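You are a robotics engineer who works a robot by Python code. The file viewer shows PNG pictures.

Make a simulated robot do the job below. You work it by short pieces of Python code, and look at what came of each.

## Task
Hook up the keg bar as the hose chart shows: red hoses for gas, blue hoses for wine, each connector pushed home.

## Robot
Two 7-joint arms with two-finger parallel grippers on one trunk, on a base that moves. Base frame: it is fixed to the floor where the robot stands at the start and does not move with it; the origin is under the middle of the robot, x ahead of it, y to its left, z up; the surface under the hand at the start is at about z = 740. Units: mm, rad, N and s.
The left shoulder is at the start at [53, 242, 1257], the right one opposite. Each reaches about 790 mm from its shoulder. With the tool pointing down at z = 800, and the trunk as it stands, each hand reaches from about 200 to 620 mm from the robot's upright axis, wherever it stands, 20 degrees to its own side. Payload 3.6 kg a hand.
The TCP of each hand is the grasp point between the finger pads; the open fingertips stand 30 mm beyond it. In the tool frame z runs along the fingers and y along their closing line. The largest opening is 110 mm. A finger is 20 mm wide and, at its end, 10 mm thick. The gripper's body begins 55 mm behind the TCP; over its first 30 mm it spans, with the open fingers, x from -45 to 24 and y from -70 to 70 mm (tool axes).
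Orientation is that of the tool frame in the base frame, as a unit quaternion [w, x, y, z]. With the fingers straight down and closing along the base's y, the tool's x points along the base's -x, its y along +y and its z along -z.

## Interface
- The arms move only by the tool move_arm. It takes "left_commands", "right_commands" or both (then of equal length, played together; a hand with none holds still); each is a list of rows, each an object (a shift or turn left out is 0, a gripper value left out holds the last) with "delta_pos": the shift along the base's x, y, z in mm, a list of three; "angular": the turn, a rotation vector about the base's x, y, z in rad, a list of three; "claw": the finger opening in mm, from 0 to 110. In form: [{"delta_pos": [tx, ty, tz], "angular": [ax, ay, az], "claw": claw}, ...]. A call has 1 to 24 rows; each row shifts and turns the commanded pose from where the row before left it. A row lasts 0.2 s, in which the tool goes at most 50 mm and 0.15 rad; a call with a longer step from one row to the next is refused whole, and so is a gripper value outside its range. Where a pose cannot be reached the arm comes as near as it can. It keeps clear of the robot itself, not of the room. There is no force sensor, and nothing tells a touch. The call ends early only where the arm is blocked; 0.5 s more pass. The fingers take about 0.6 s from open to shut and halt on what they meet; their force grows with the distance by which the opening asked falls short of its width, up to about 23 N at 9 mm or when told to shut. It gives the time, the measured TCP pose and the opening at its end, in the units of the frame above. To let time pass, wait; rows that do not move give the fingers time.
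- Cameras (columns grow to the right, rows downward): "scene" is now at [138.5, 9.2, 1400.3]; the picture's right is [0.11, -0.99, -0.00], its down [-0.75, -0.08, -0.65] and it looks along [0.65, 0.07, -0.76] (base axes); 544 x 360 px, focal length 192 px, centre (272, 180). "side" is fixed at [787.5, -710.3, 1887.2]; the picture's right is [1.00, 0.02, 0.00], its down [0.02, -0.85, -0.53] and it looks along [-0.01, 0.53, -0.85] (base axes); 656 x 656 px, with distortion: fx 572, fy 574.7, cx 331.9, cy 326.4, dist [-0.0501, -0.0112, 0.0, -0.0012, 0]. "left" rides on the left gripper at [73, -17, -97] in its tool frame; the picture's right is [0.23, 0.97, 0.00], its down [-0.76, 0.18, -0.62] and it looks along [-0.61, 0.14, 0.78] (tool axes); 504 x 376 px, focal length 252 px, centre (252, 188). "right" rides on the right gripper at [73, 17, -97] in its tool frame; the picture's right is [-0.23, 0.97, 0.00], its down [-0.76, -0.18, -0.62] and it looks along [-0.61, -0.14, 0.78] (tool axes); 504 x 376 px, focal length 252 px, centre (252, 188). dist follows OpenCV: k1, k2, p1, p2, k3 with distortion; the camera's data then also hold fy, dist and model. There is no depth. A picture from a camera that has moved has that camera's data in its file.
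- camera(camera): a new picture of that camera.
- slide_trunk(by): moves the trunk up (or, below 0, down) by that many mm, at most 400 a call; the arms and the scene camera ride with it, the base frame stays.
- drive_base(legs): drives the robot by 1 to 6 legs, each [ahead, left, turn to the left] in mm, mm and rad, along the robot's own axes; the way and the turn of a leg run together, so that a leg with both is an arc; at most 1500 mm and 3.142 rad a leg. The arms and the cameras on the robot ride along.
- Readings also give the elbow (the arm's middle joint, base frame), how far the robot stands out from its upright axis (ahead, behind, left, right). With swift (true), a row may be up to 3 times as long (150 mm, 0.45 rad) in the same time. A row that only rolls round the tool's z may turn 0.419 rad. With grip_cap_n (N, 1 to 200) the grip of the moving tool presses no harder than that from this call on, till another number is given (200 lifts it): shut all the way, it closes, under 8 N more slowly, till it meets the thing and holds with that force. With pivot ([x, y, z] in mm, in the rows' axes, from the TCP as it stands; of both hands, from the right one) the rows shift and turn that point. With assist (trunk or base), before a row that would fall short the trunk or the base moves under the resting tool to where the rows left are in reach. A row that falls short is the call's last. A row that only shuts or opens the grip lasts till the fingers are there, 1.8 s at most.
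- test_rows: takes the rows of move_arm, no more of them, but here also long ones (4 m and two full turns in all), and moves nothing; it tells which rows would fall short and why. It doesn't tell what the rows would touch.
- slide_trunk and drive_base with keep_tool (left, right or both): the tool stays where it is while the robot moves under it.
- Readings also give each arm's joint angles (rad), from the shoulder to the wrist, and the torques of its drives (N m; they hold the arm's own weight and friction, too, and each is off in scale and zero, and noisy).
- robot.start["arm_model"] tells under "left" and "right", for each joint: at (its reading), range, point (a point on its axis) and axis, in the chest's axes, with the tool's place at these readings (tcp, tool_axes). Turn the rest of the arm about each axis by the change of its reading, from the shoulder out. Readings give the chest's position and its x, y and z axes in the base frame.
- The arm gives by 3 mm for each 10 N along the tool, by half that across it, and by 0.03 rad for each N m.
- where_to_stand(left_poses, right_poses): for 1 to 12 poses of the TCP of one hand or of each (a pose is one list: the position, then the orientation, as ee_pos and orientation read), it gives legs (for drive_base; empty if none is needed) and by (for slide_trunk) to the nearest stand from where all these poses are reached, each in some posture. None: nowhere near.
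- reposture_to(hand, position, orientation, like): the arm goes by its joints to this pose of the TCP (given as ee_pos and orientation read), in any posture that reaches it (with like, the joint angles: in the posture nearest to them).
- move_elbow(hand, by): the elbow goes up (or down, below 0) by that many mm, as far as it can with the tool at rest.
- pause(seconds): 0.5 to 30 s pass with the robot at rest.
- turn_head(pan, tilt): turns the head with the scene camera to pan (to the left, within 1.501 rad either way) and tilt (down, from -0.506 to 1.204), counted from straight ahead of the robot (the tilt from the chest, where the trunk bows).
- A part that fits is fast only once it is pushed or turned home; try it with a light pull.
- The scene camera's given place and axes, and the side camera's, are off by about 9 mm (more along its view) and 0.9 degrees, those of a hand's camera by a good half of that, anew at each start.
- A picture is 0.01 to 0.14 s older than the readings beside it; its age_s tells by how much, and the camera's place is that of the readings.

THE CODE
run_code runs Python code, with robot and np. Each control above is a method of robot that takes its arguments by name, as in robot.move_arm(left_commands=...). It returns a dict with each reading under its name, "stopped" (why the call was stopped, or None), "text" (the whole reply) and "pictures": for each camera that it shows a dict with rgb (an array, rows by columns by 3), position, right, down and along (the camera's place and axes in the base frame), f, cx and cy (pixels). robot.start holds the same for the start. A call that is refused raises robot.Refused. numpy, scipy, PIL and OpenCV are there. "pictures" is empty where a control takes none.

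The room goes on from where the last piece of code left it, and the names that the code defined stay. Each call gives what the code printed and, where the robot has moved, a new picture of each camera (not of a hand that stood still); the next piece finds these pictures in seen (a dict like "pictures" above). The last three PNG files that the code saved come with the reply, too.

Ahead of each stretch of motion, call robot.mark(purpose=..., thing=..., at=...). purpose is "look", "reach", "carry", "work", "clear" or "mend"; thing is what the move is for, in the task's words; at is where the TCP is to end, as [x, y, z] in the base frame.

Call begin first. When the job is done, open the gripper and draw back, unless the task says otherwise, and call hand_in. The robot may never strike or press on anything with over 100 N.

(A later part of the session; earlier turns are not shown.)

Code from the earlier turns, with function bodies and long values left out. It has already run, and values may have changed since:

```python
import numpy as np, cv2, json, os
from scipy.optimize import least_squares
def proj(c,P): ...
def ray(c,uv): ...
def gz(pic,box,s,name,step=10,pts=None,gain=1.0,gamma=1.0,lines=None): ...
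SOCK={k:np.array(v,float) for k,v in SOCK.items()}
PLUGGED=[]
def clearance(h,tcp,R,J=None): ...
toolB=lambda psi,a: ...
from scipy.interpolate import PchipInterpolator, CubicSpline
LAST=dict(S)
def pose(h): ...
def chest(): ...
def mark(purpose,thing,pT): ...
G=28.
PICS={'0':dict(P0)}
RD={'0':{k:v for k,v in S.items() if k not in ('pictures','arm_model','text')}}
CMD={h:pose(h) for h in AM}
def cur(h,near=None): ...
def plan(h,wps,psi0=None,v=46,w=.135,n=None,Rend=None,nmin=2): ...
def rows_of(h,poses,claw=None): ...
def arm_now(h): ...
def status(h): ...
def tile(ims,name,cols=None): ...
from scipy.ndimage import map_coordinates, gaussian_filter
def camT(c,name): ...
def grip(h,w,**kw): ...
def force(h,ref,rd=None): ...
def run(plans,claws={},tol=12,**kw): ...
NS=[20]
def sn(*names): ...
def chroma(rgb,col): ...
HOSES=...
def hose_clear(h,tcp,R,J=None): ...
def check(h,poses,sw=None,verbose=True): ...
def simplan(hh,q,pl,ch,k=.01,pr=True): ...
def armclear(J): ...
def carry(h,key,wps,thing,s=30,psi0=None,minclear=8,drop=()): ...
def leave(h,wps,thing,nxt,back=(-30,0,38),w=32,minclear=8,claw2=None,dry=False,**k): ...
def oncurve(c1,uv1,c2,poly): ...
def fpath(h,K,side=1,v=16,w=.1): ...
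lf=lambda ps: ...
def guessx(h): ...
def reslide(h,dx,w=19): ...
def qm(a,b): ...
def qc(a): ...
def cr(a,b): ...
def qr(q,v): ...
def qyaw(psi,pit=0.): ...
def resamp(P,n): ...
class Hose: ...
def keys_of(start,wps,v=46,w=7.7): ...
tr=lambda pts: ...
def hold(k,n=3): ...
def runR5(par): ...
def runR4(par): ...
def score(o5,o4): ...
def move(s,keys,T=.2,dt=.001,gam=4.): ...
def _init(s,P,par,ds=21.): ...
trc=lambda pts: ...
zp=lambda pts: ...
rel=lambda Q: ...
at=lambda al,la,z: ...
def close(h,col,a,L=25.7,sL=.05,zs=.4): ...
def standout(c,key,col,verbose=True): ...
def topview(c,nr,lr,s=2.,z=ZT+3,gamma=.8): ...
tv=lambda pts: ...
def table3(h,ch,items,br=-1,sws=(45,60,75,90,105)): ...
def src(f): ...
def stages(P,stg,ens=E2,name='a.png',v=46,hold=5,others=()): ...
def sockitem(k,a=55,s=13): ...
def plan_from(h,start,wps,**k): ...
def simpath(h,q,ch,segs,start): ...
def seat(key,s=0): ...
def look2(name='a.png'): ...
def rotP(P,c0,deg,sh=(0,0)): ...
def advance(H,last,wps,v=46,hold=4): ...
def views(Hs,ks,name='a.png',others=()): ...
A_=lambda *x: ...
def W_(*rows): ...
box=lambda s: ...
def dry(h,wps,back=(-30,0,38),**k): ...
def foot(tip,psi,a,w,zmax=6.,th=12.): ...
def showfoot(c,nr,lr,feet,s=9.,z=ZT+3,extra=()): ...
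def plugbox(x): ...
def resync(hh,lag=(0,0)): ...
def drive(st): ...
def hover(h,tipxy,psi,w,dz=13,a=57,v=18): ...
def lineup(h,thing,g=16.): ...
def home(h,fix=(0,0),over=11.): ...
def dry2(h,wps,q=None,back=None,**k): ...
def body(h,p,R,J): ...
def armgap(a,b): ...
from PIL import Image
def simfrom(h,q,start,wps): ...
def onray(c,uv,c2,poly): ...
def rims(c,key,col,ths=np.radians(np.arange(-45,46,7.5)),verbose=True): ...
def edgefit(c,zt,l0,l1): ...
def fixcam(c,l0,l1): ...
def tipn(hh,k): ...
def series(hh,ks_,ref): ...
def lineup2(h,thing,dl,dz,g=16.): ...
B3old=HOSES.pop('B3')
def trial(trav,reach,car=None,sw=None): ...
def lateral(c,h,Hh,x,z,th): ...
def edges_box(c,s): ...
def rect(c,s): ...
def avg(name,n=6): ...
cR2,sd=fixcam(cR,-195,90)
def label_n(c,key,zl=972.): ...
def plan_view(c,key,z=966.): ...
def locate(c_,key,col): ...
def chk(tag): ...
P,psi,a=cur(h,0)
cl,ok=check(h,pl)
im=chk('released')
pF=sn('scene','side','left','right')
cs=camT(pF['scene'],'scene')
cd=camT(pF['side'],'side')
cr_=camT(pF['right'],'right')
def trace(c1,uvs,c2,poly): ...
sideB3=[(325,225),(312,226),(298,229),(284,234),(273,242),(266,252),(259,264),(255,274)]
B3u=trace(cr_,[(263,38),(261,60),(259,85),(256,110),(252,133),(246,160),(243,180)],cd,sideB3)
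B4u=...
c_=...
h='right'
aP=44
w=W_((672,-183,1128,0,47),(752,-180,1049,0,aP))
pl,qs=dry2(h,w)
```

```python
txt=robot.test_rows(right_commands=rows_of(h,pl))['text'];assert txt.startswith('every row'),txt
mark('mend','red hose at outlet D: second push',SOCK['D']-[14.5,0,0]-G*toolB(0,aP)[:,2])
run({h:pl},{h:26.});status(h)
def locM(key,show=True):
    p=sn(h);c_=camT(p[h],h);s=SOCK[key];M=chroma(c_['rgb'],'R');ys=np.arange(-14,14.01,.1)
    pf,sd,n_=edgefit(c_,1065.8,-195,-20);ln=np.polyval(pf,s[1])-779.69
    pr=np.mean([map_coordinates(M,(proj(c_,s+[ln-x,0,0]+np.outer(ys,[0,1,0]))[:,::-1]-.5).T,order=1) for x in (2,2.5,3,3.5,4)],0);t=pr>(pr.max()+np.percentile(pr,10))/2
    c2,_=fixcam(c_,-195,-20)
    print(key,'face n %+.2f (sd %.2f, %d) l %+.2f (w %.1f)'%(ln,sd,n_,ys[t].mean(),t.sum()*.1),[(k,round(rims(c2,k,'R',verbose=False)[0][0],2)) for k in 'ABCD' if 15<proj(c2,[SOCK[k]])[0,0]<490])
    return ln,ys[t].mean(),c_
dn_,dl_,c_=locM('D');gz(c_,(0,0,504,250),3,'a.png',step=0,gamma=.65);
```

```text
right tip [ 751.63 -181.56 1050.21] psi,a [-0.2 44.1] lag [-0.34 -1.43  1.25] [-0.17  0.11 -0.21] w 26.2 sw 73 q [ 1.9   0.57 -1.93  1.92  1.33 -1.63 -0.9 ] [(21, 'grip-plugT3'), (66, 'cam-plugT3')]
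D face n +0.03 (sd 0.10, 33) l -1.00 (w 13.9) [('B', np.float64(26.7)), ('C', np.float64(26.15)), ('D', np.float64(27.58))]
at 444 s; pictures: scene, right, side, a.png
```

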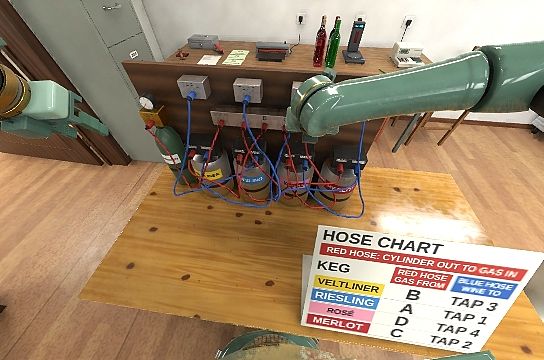

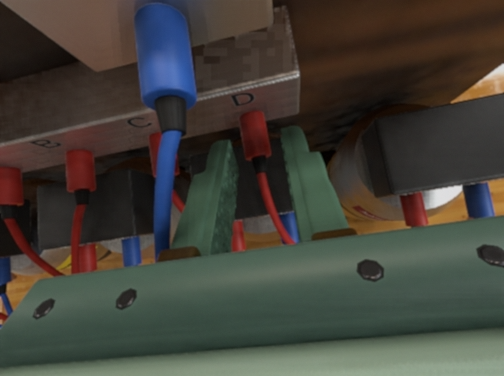

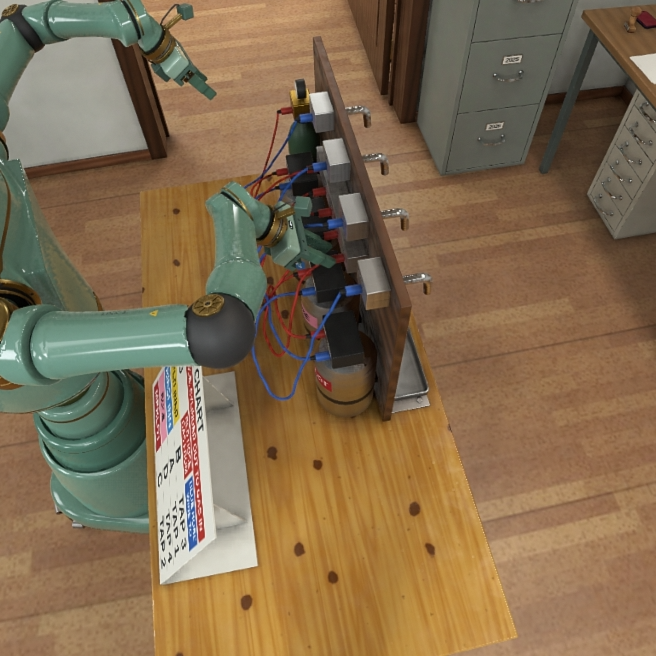

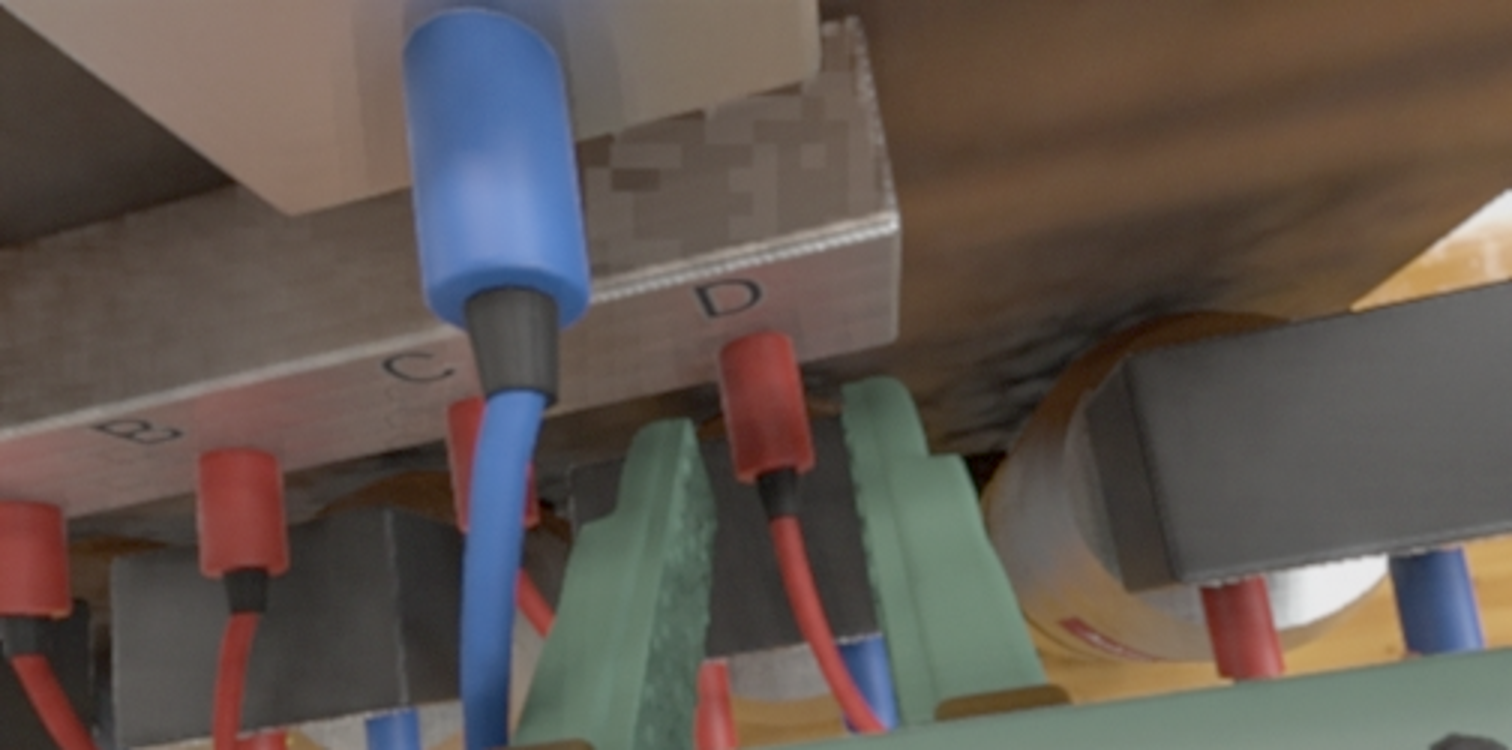

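```python
def repush(key,dn_,dl_):
    p0,R0=CMD[h];d=SOCK[key]+[dn_-13,dl_,0]-(pose(h)[0]+G*pose(h)[1][:,2])
    run({h:[(p0+d*s,R0) for s in (.55,1)]});sn(h);kref=str(NS[0]);grip(h,0);status(h);p0,R0=CMD[h];ims=[]
    def chk(tag):
        print(tag,end=' ');c_=locM(key)[2];print('    F',force(h,RD[kref]).round(1)[:3],'lag',(pose(h)[0]-CMD[h][0]).round(1));ims.append(gz(c_,(215,85,315,200),4.5,None,step=0,gamma=.6))
    chk('gripped')
    if not 13<LAST[h+'_gripper_width']<16.5: raise RuntimeError('grip')
    run({h:[(p0+[x,0,0],R0) for x in (6,11.5)]},tol=20);chk('push')
    run({h:[(p0+[x,0,0],R0) for x in (5,1)]},tol=20);chk('relaxed');tile(ims,'a.png')
repush('D',dn_,dl_)
```

```text
right tip [ 767.28 -178.53 1035.42] psi,a [ 0.1 44.1] lag [0.55 0.01 0.89] [-0.05  0.09  0.09] w 14.2 sw 74 q [ 1.86  0.55 -1.93  1.85  1.28 -1.57 -0.94] [(12, 'grip-plugD'), (47, 'cam-plugT3')]
gripped D face n +0.05 (sd 0.08, 26) l +0.35 (w 15.0) [('B', np.float64(26.35)), ('C', np.float64(26.47)), ('D', np.float64(25.64))]
    F [ 0.3 -0.4  0.6] lag [0.5 0.  0.9]
push D face n +1.72 (sd 0.10, 29) l +0.70 (w 14.5) [('B', np.float64(26.74)), ('C', np.float64(26.19)), ('D', np.float64(27.84))]
    F [22.9  2.9 -0.8] lag [-9.3  0.2  2.9]
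relaxed D face n +1.38 (sd 0.08, 29) l +0.70 (w 14.7) [('B', np.float64(26.69)), ('C', np.float64(26.11)), ('D', np.float64(27.36))]
    F [ 3.6 -1.3 -0.2] lag [0.8 0.1 2.4]
at 447 s; pictures: scene, right, side, a.png
```

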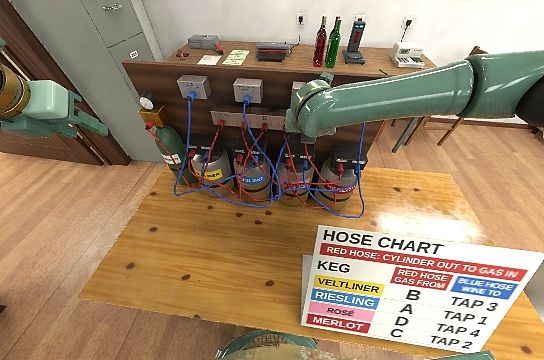

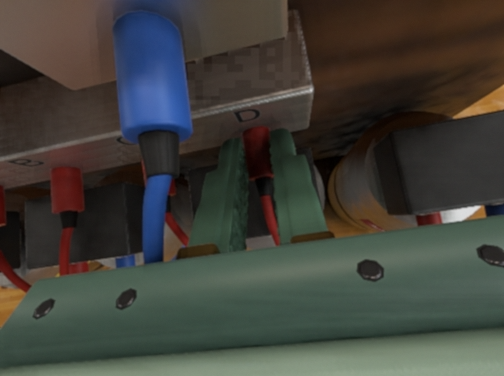

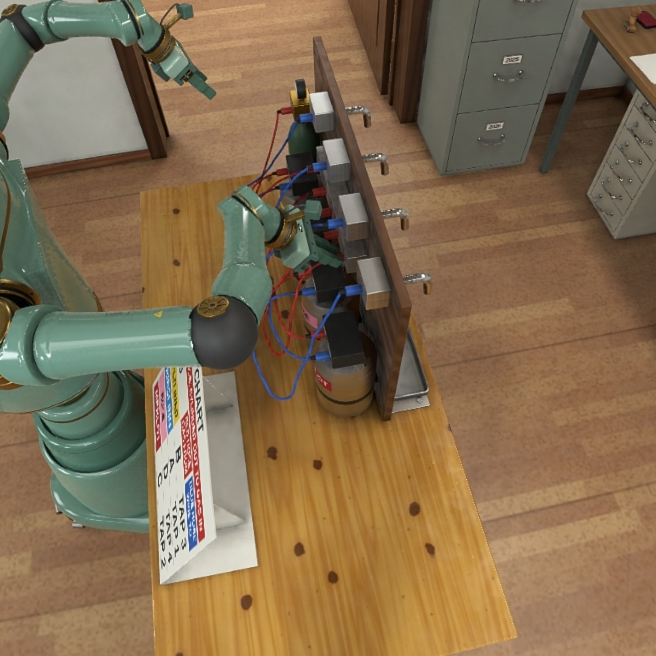

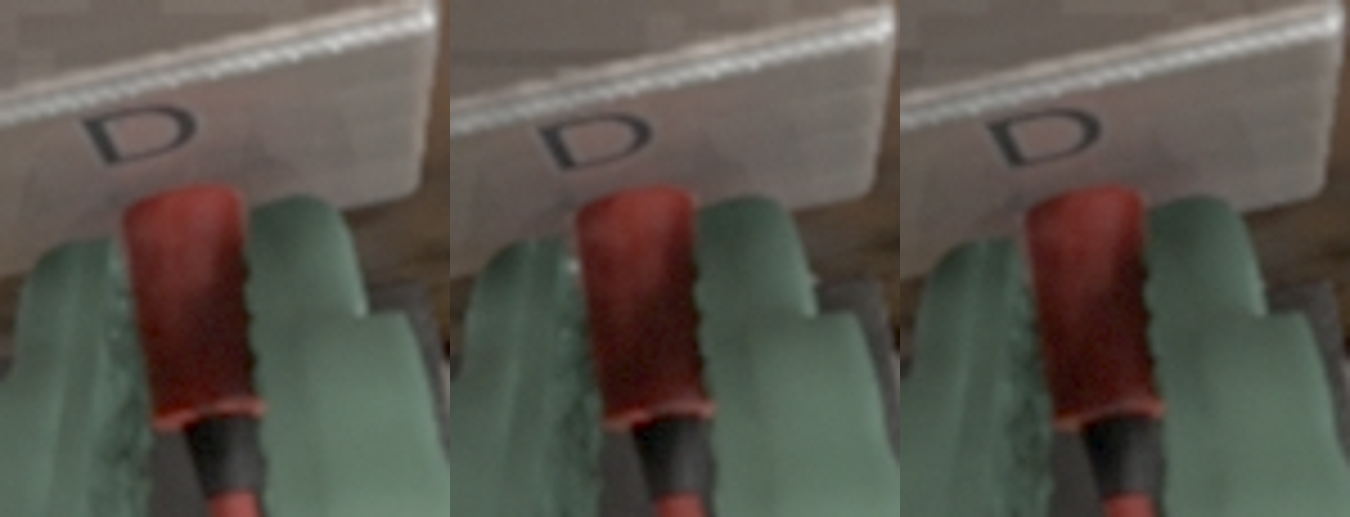

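```python
def shift(a,b,box):
    g=lambda c:gaussian_filter(c['rgb'].astype(float),(.7,.7,0));A,B=g(a),g(b);V,U=np.mgrid[box[1]:box[3],box[0]:box[2]]
    def f(d):
        x=np.stack([map_coordinates(B[...,i],[V+d[1],U+d[0]],order=3) for i in range(3)],-1)-A[V,U];return (x-x.mean((0,1))).ravel()
    return least_squares(f,[.01,.01]).x
k=NS[0];a_,b_,c_=[PICS[str(i)][h] for i in (k-2,k-1,k)]
for nm,x in(('push',b_),('relaxed',c_)):
    s1=shift(a_,x,(229,104,262,124));s2=shift(a_,x,(249,170,272,200));s3=shift(a_,x,(244,123,268,134));print(nm,'label',s1.round(2),'rear',s2.round(2),'front',s3.round(2),'in by %.2f mm'%((s1[1]-(s2[1]+s3[1])/2)/1.85))
```

```text
push label [1.32 1.76] rear [-0.59  0.31] front [0.44 0.19] in by 0.82 mm
relaxed label [1.07 0.78] rear [-0.73  0.17] front [0.85 0.12] in by 0.35 mm
at 447 s; pictures: none, as the robot has not moved
```

```python
w=W_((735,-180,1067,0,aP),(680,-172,1122,0,aP),(678,-124,1125,0,aP),(725,-116,1076,0,aP),(752,-118.5,1049,0,aP))
pl,qs=dry2(h,w);print([clearance(h,p_,R_)[0] for p_,R_ in pl]);print([(p_+G*R_[:,2]).round().tolist() for p_,R_ in pl])
txt=robot.test_rows(right_commands=rows_of(h,pl))['text'];assert txt.startswith('every row'),txt
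mark('clear','red hose at outlet D',pl[2][0]);grip(h,26)
mark('mend','red hose at outlet C: second push',SOCK['C']-[13,0,0]-G*toolB(0,aP)[:,2])
run({h:pl});status(h)
dn_,dl_,c_=locM('C');gz(c_,(0,0,504,250),3,'a.png',step=0,gamma=.65);
```

```text
sim sw [74 74 73 71 70 73 75 76] margin 0.41 row 3 joint 4 arm (109, 'plugT3') all (21, 'grip-plugT3') hose (-3, 'grip-B3')
right 8 rows; clear ((21, 'grip-plugT3'), 0) hose ((-3, 'grip-B3'), 7) | every row is in reach
[(109, 4), (143, 4), (185, 2), (213, 27), (208, 19), (167, 0), (134, -1), (116, -3)]
[(21, 'grip-plugT3'), (29, 'grip-plugT3'), (61, 'grip-plugT3'), (87, 'grip-plugT3'), (80, 'grip-plugT3'), (45, 'grip-plugT3'), (23, 'grip-plugT3'), (22, 'grip-plugT3')]
[[754.0, -180.0, 1048.0], [729.0, -180.0, 1073.0], [699.0, -178.0, 1103.0], [679.0, -157.0, 1124.0], [684.0, -120.0, 1118.0], [714.0, -116.0, 1087.0], [738.0, -117.0, 1063.0], [752.0, -118.0, 1049.0]]
right tip [ 754.49 -119.16 1050.44] psi,a [-0.1 44.3] lag [ 2.6  -0.56  1.55] [-0.2   0.32 -0.09] w 26.1 sw 71 q [ 1.88  0.37 -1.92  1.75  1.38 -1.63 -0.87] [(19, 'grip-plugT3'), (64, 'cam-plugT3')]
C face n +1.54 (sd 0.07, 37) l -0.70 (w 13.7) [('A', np.float64(27.21)), ('B', np.float64(26.73)), ('C', np.float64(27.93)), ('D', np.float64(27.66))]
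at 450 s; pictures: scene, right, side, a.png
```

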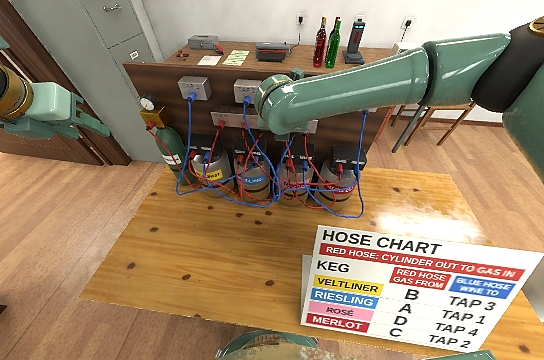

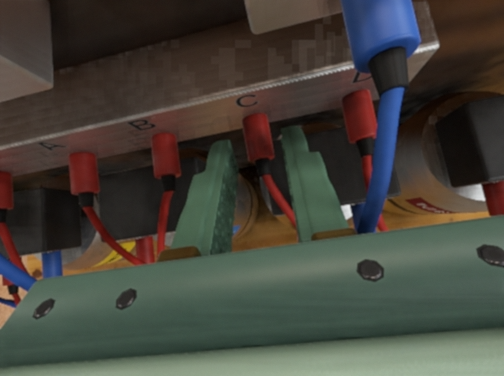

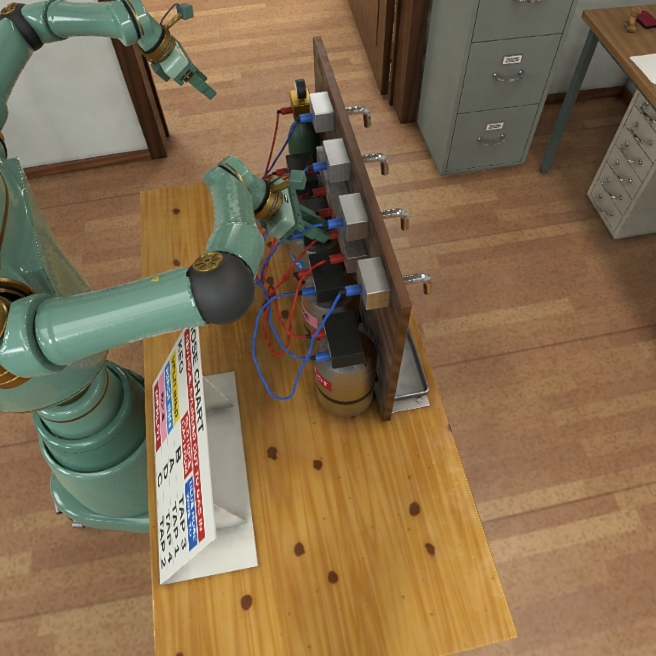

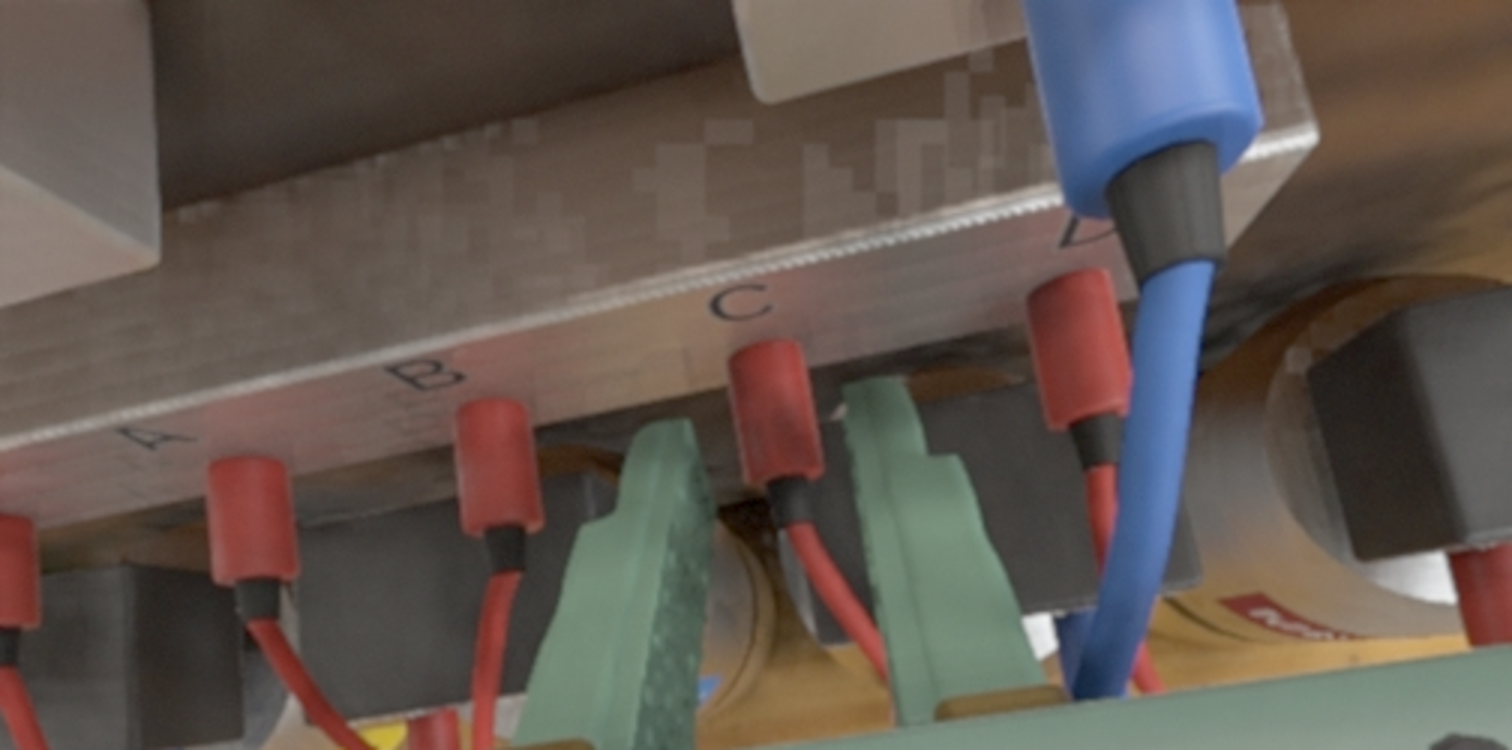

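```python
kpreC=str(NS[0])
repush('C',dn_,dl_)
k=NS[0];a_,b_,c_=[PICS[str(i)][h] for i in (k-2,k-1,k)]
for nm,x in(('push',b_),('relaxed',c_)):
    s1=shift(a_,x,(229,104,262,124));s2=shift(a_,x,(249,170,272,200));s3=shift(a_,x,(244,123,268,134));print(nm,'label',s1.round(2),'rear',s2.round(2),'front',s3.round(2),'in by %.2f mm'%((s1[1]-(s2[1]+s3[1])/2)/1.85))
```

```text
right tip [ 765.81 -120.21 1036.52] psi,a [-0.1 44.4] lag [ 0.56 -0.98  2.33] [-0.3   0.38 -0.15] w 14.8 sw 72 q [ 1.84  0.36 -1.92  1.69  1.33 -1.59 -0.91] [(14, 'grip-plugC'), (47, 'cam-plugT3')]
gripped C face n +1.04 (sd 0.07, 40) l -1.85 (w 13.4) [('A', np.float64(27.21)), ('B', np.float64(27.05)), ('C', np.float64(26.86)), ('D', np.float64(27.71))]
    F [-0.7 -1.4 -0.1] lag [ 0.6 -1.   2.3]
push C face n +0.74 (sd 0.10, 39) l -1.35 (w 13.4) [('A', np.float64(26.94)), ('B', np.float64(26.74)), ('C', np.float64(28.12)), ('D', np.float64(27.36))]
    F [23.5  2.5  0.8] lag [-9.5 -0.1  2.2]
relaxed C face n -0.46 (sd 0.08, 38) l -0.15 (w 14.6) [('A', np.float64(26.74)), ('B', np.float64(26.74)), ('C', np.float64(28.17)), ('D', np.float64(27.54))]
    F [ 2.3 -1.6  0.6] lag [-0.6  0.3  0.7]
push label [1.67 1.88] rear [-0.04  0.06] front [0.91 0.2 ] in by 0.95 mm
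relaxed label [1.29 0.89] rear [-0.08  0.19] front [0.83 0.23] in by 0.37 mm
at 453 s; pictures: scene, right, side, a.png
```

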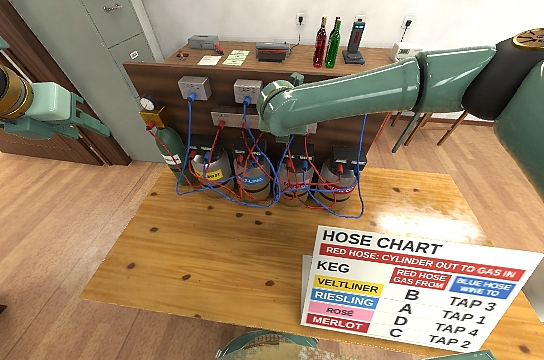

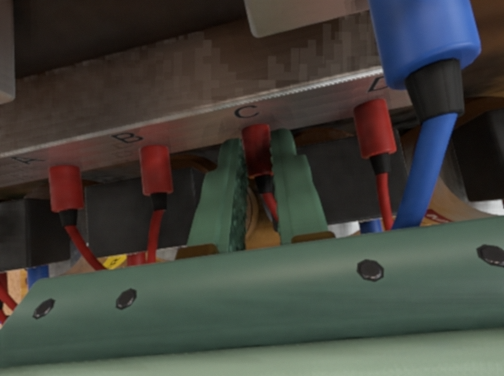

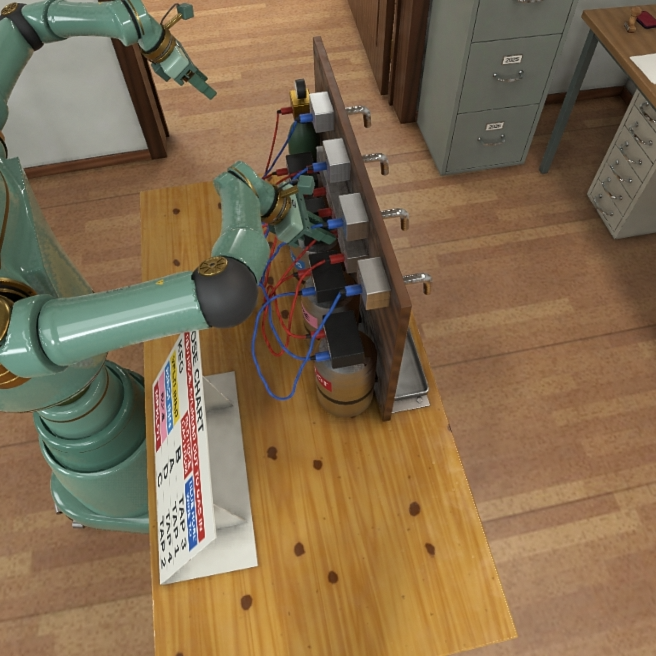

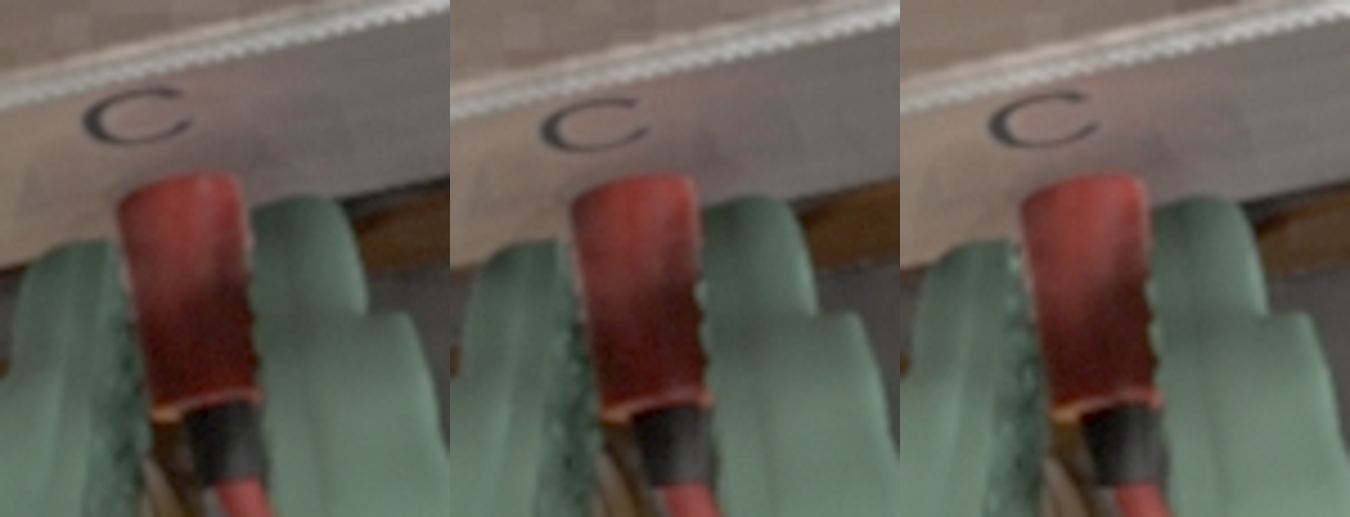

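```python
w=W_((735,-117,1067,0,aP),(680,-122,1125,0,47),(650,-150,1190,0,57))
pl,qs=dry2(h,w);print([clearance(h,p_,R_)[0] for p_,R_ in pl])
txt=robot.test_rows(right_commands=rows_of(h,pl))['text'];assert txt.startswith('every row'),txt
mark('clear','red hose at outlet C',pl[-1][0]);grip(h,26)
run({h:pl},{h:[None]*4+[50.]*(len(pl)-4)});status(h);status('left')
pF=sn('scene','side','left','right')
cE=camT(pF['right'],'right');cE['rgb']=avg('right')['rgb'];cE2,sd=fixcam(cE,-195,90)
for k,col in(('IN','R'),('A','R'),('B','R'),('C','R'),('D','R'),('T2','B'),('G1','R'),('W1','B'),('G2','R'),('W2','B'),('G3','R'),('W3','B'),('G4','R'),('W4','B')):
    a_=rims(cR2,k,col,verbose=False);b_=rims(cE2,k,col,verbose=False);print(k,'before %.2f %.2f  now %.2f %.2f'%(a_[0][0],a_[1][0],b_[0][0],b_[1][0]))
gz(cE,(0,0,504,260),3,'a.png',step=0,gamma=.65);gz(dict(rgb=avg('scene')['rgb']),(130,60,410,240),5.4,'b.png',step=0,gamma=.8);gz(dict(rgb=avg('side')['rgb']),(220,80,420,420),3.3,'c.png',step=0,gamma=.7);
```

```text
sim sw [72 72 71 70 70 70 71] margin 0.52 row 4 joint 4 arm (112, 'plugT3') all (22, 'grip-plugT3') hose (-2, 'grip-B3')
right 7 rows; clear ((22, 'grip-plugT3'), 0) hose ((-2, 'grip-B3'), 2) | every row is in reach
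[(112, -2), (140, -1), (175, -2), (209, 23), (239, 58), (248, 85), (251, 99)]
[(22, 'grip-plugT3'), (25, 'grip-plugT3'), (51, 'grip-plugT3'), (81, 'grip-plugT3'), (111, 'grip-plugT3'), (133, 'grip-plugT3'), (145, 'grip-plugT3')]
right tip [ 648.9  -150.97 1191.54] psi,a [ 0.1 56.9] lag [-1.13 -1.04  1.52] [ 0.08 -0.09  0.14] w 49.7 sw 70 q [ 2.25  0.49 -1.75  1.96  2.09 -1.86 -0.87] [(147, 'grip-plugT3'), (223, 'cam-tap3')]
left tip [ 574.41  270.32 1125.33] psi,a [15.  57.3] lag [-0.49  0.45  0.42] [-0.3   0.25 -0.05] w 49.7 sw 96 q [ 1.76  1.17 -1.4   2.05  1.77 -1.69 -1.72] [(187, 'grip-reg'), (225, 'cam-reg')]
IN before 26.41 0.12  now 26.67 0.28
A before 26.56 0.22  now 26.76 0.34
B before 26.54 0.10  now 26.61 0.17
C before 26.99 0.48  now 27.01 0.38
D before 27.11 0.50  now 27.34 0.43
T2 before 26.47 -0.31  now 26.48 -0.04
G1 before 26.40 0.24  now 26.42 0.29
W1 before 26.41 0.14  now 26.46 0.31
G2 before 26.01 0.17  now 25.77 0.24
W2 before 26.41 0.24  now 26.60 0.20
G3 before 26.49 0.19  now 26.38 0.25
W3 before 26.60 0.50  now 26.70 -0.04
G4 before 26.62 0.33  now 26.50 0.36
W4 before 26.65 0.47  now 26.82 0.36
at 455 s; pictures: scene, right, side, a.png, b.png, c.png
```

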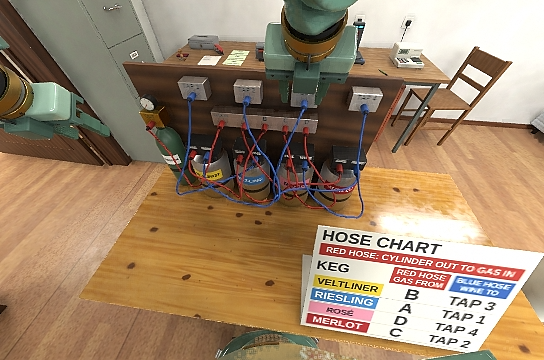

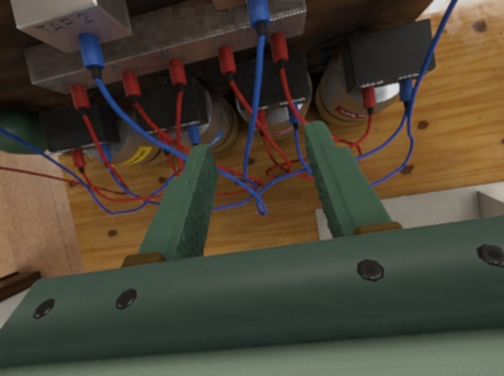

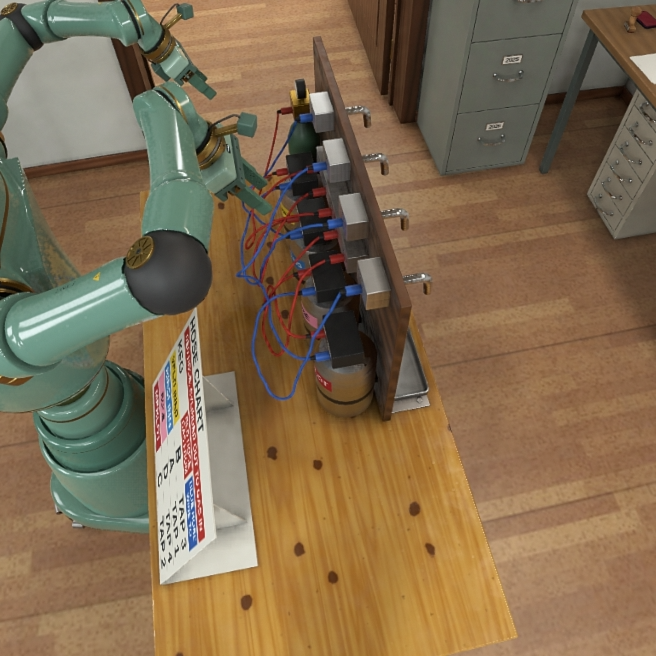

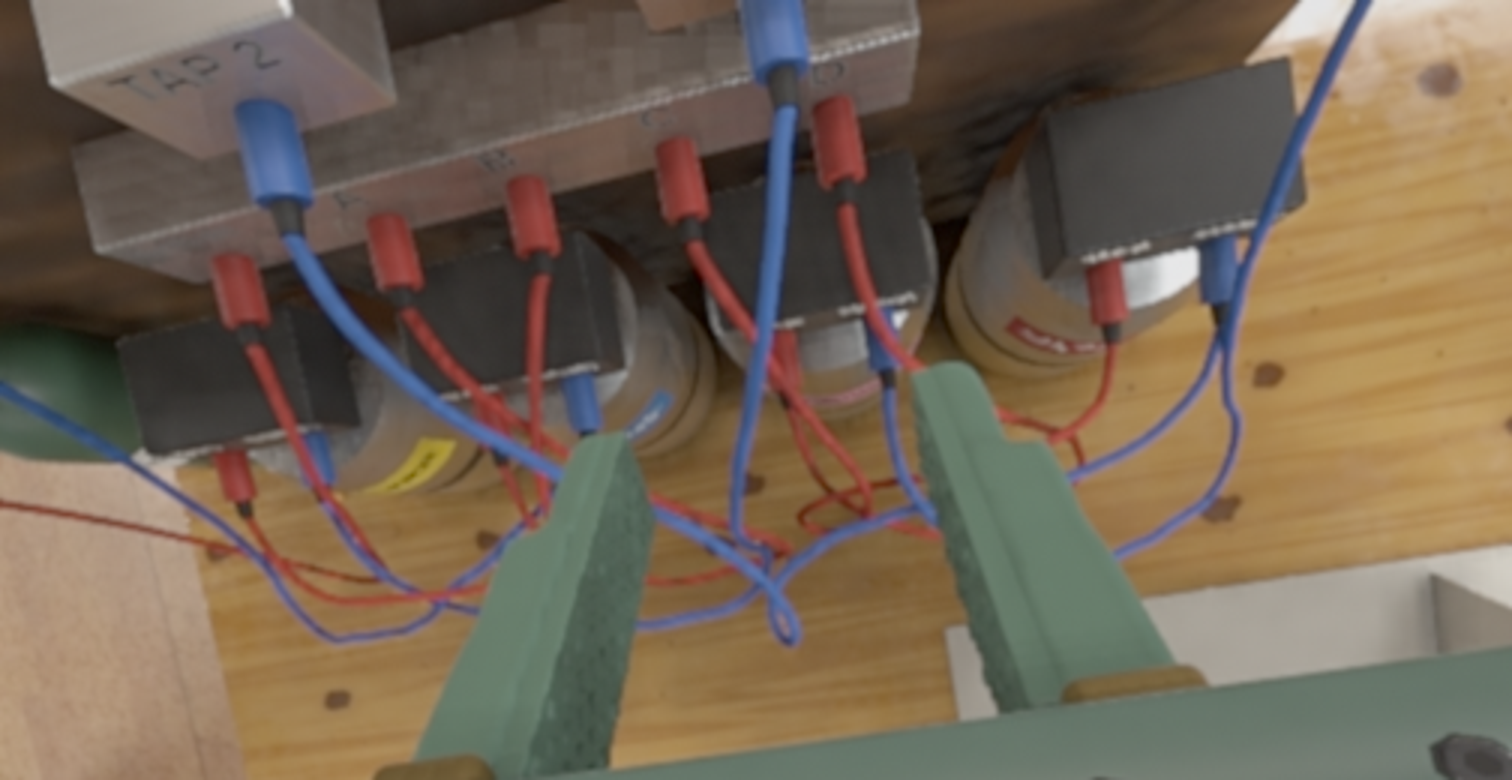

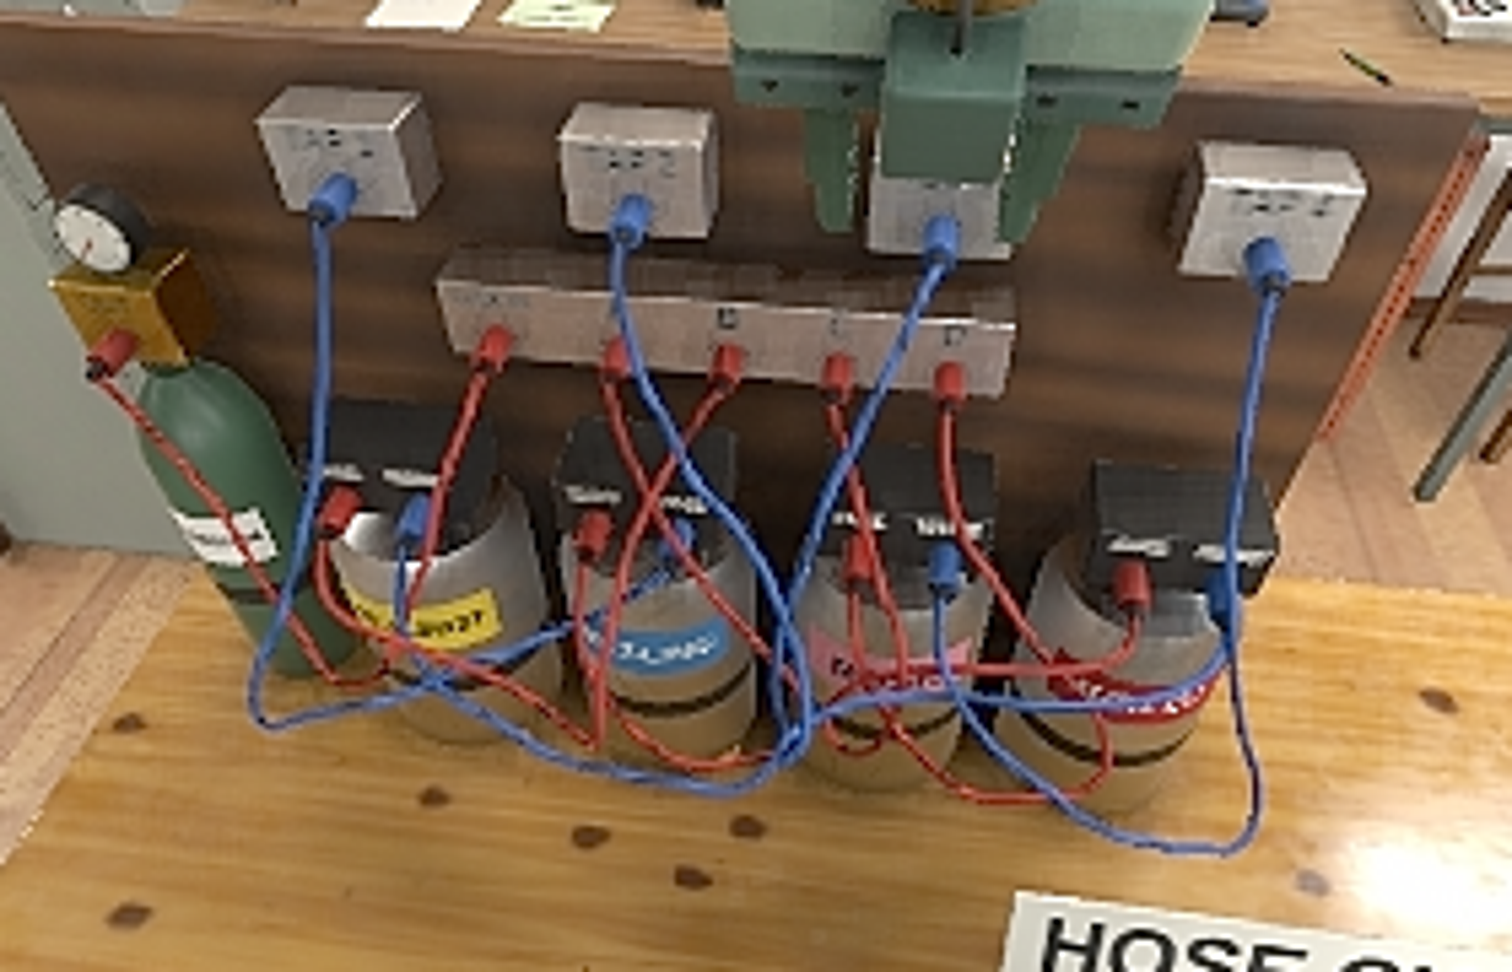

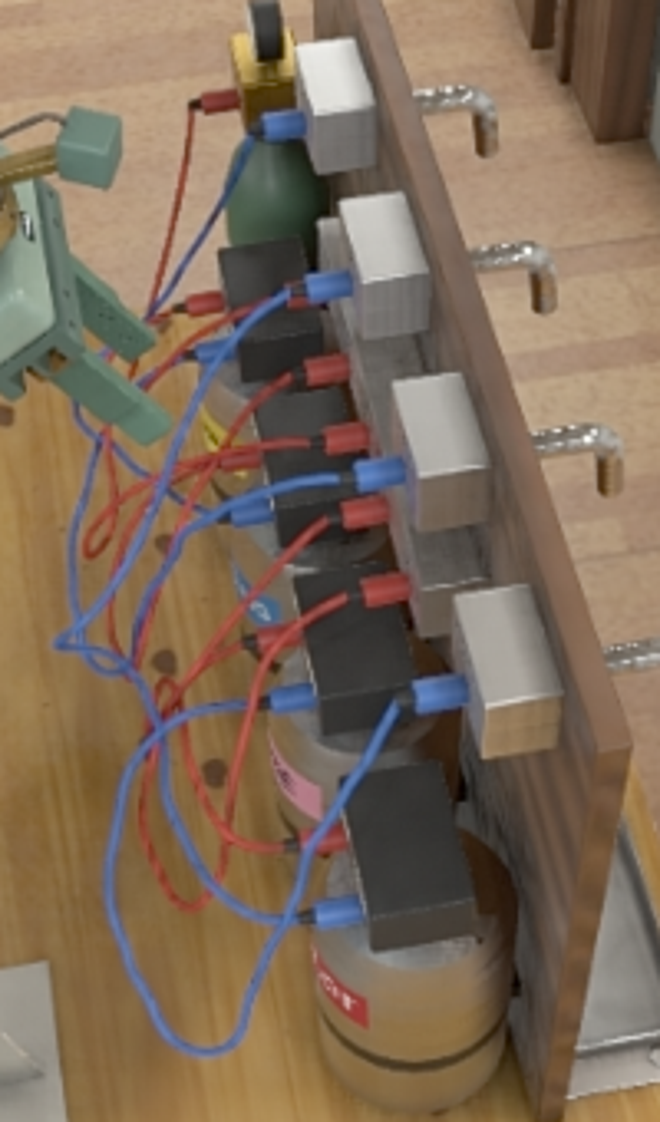

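```python
s0=robot.start['pictures']['side']['rgb'];s1=pF['side']['rgb']
tile([Image.fromarray(s0),Image.fromarray(s1)],'a.png')
print('chart shift px',shift(dict(rgb=s0),dict(rgb=s1),(160,440,255,580)).round(2),'keg 4',shift(dict(rgb=s0),dict(rgb=s1),(335,315,375,415)).round(2),'cylinder',shift(dict(rgb=s0),dict(rgb=s1),(292,78,312,108)).round(2))
print(sorted(PLUGGED),len(set(PLUGGED)))
```

```text
chart shift px [-0.    0.01] keg 4 [-0.01  0.05] cylinder [-0.06 -0.07]
['A', 'B', 'C', 'D', 'G1', 'G2', 'G3', 'G4', 'IN', 'OUT', 'T1', 'T2', 'T3', 'T4', 'W1', 'W2', 'W3', 'W4'] 18
at 455 s; pictures: a.png
```

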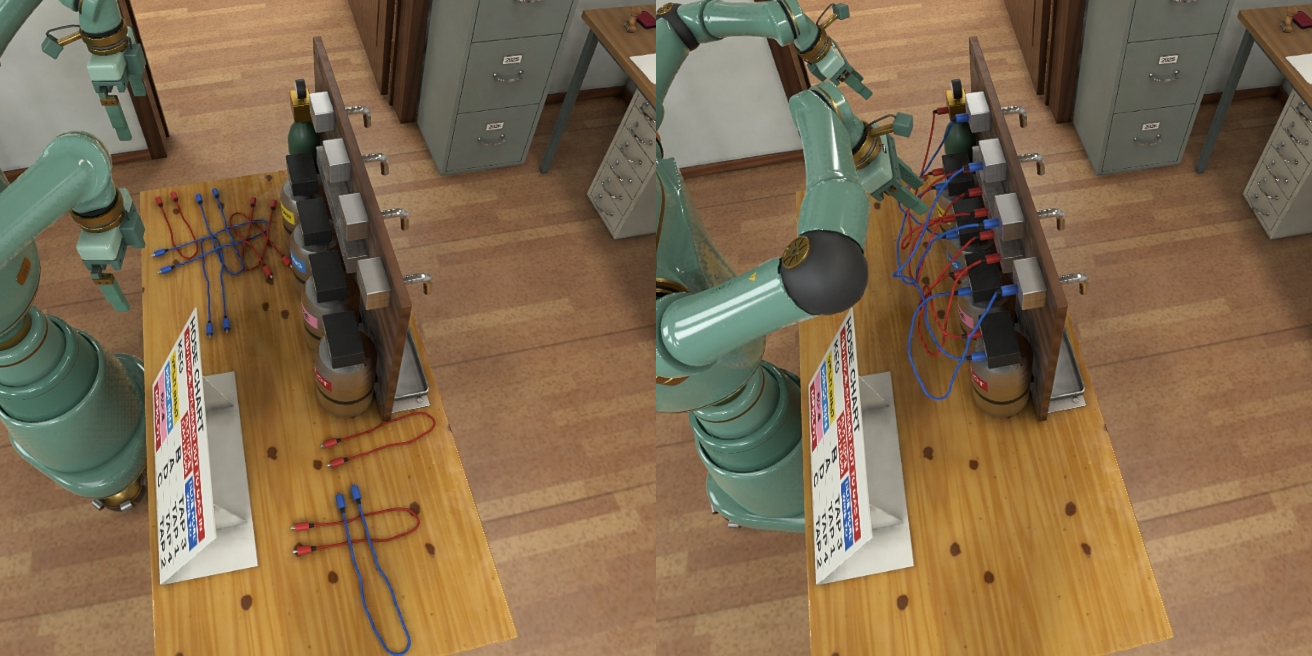

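Request:
hand_in()

```text
Handed in.
```

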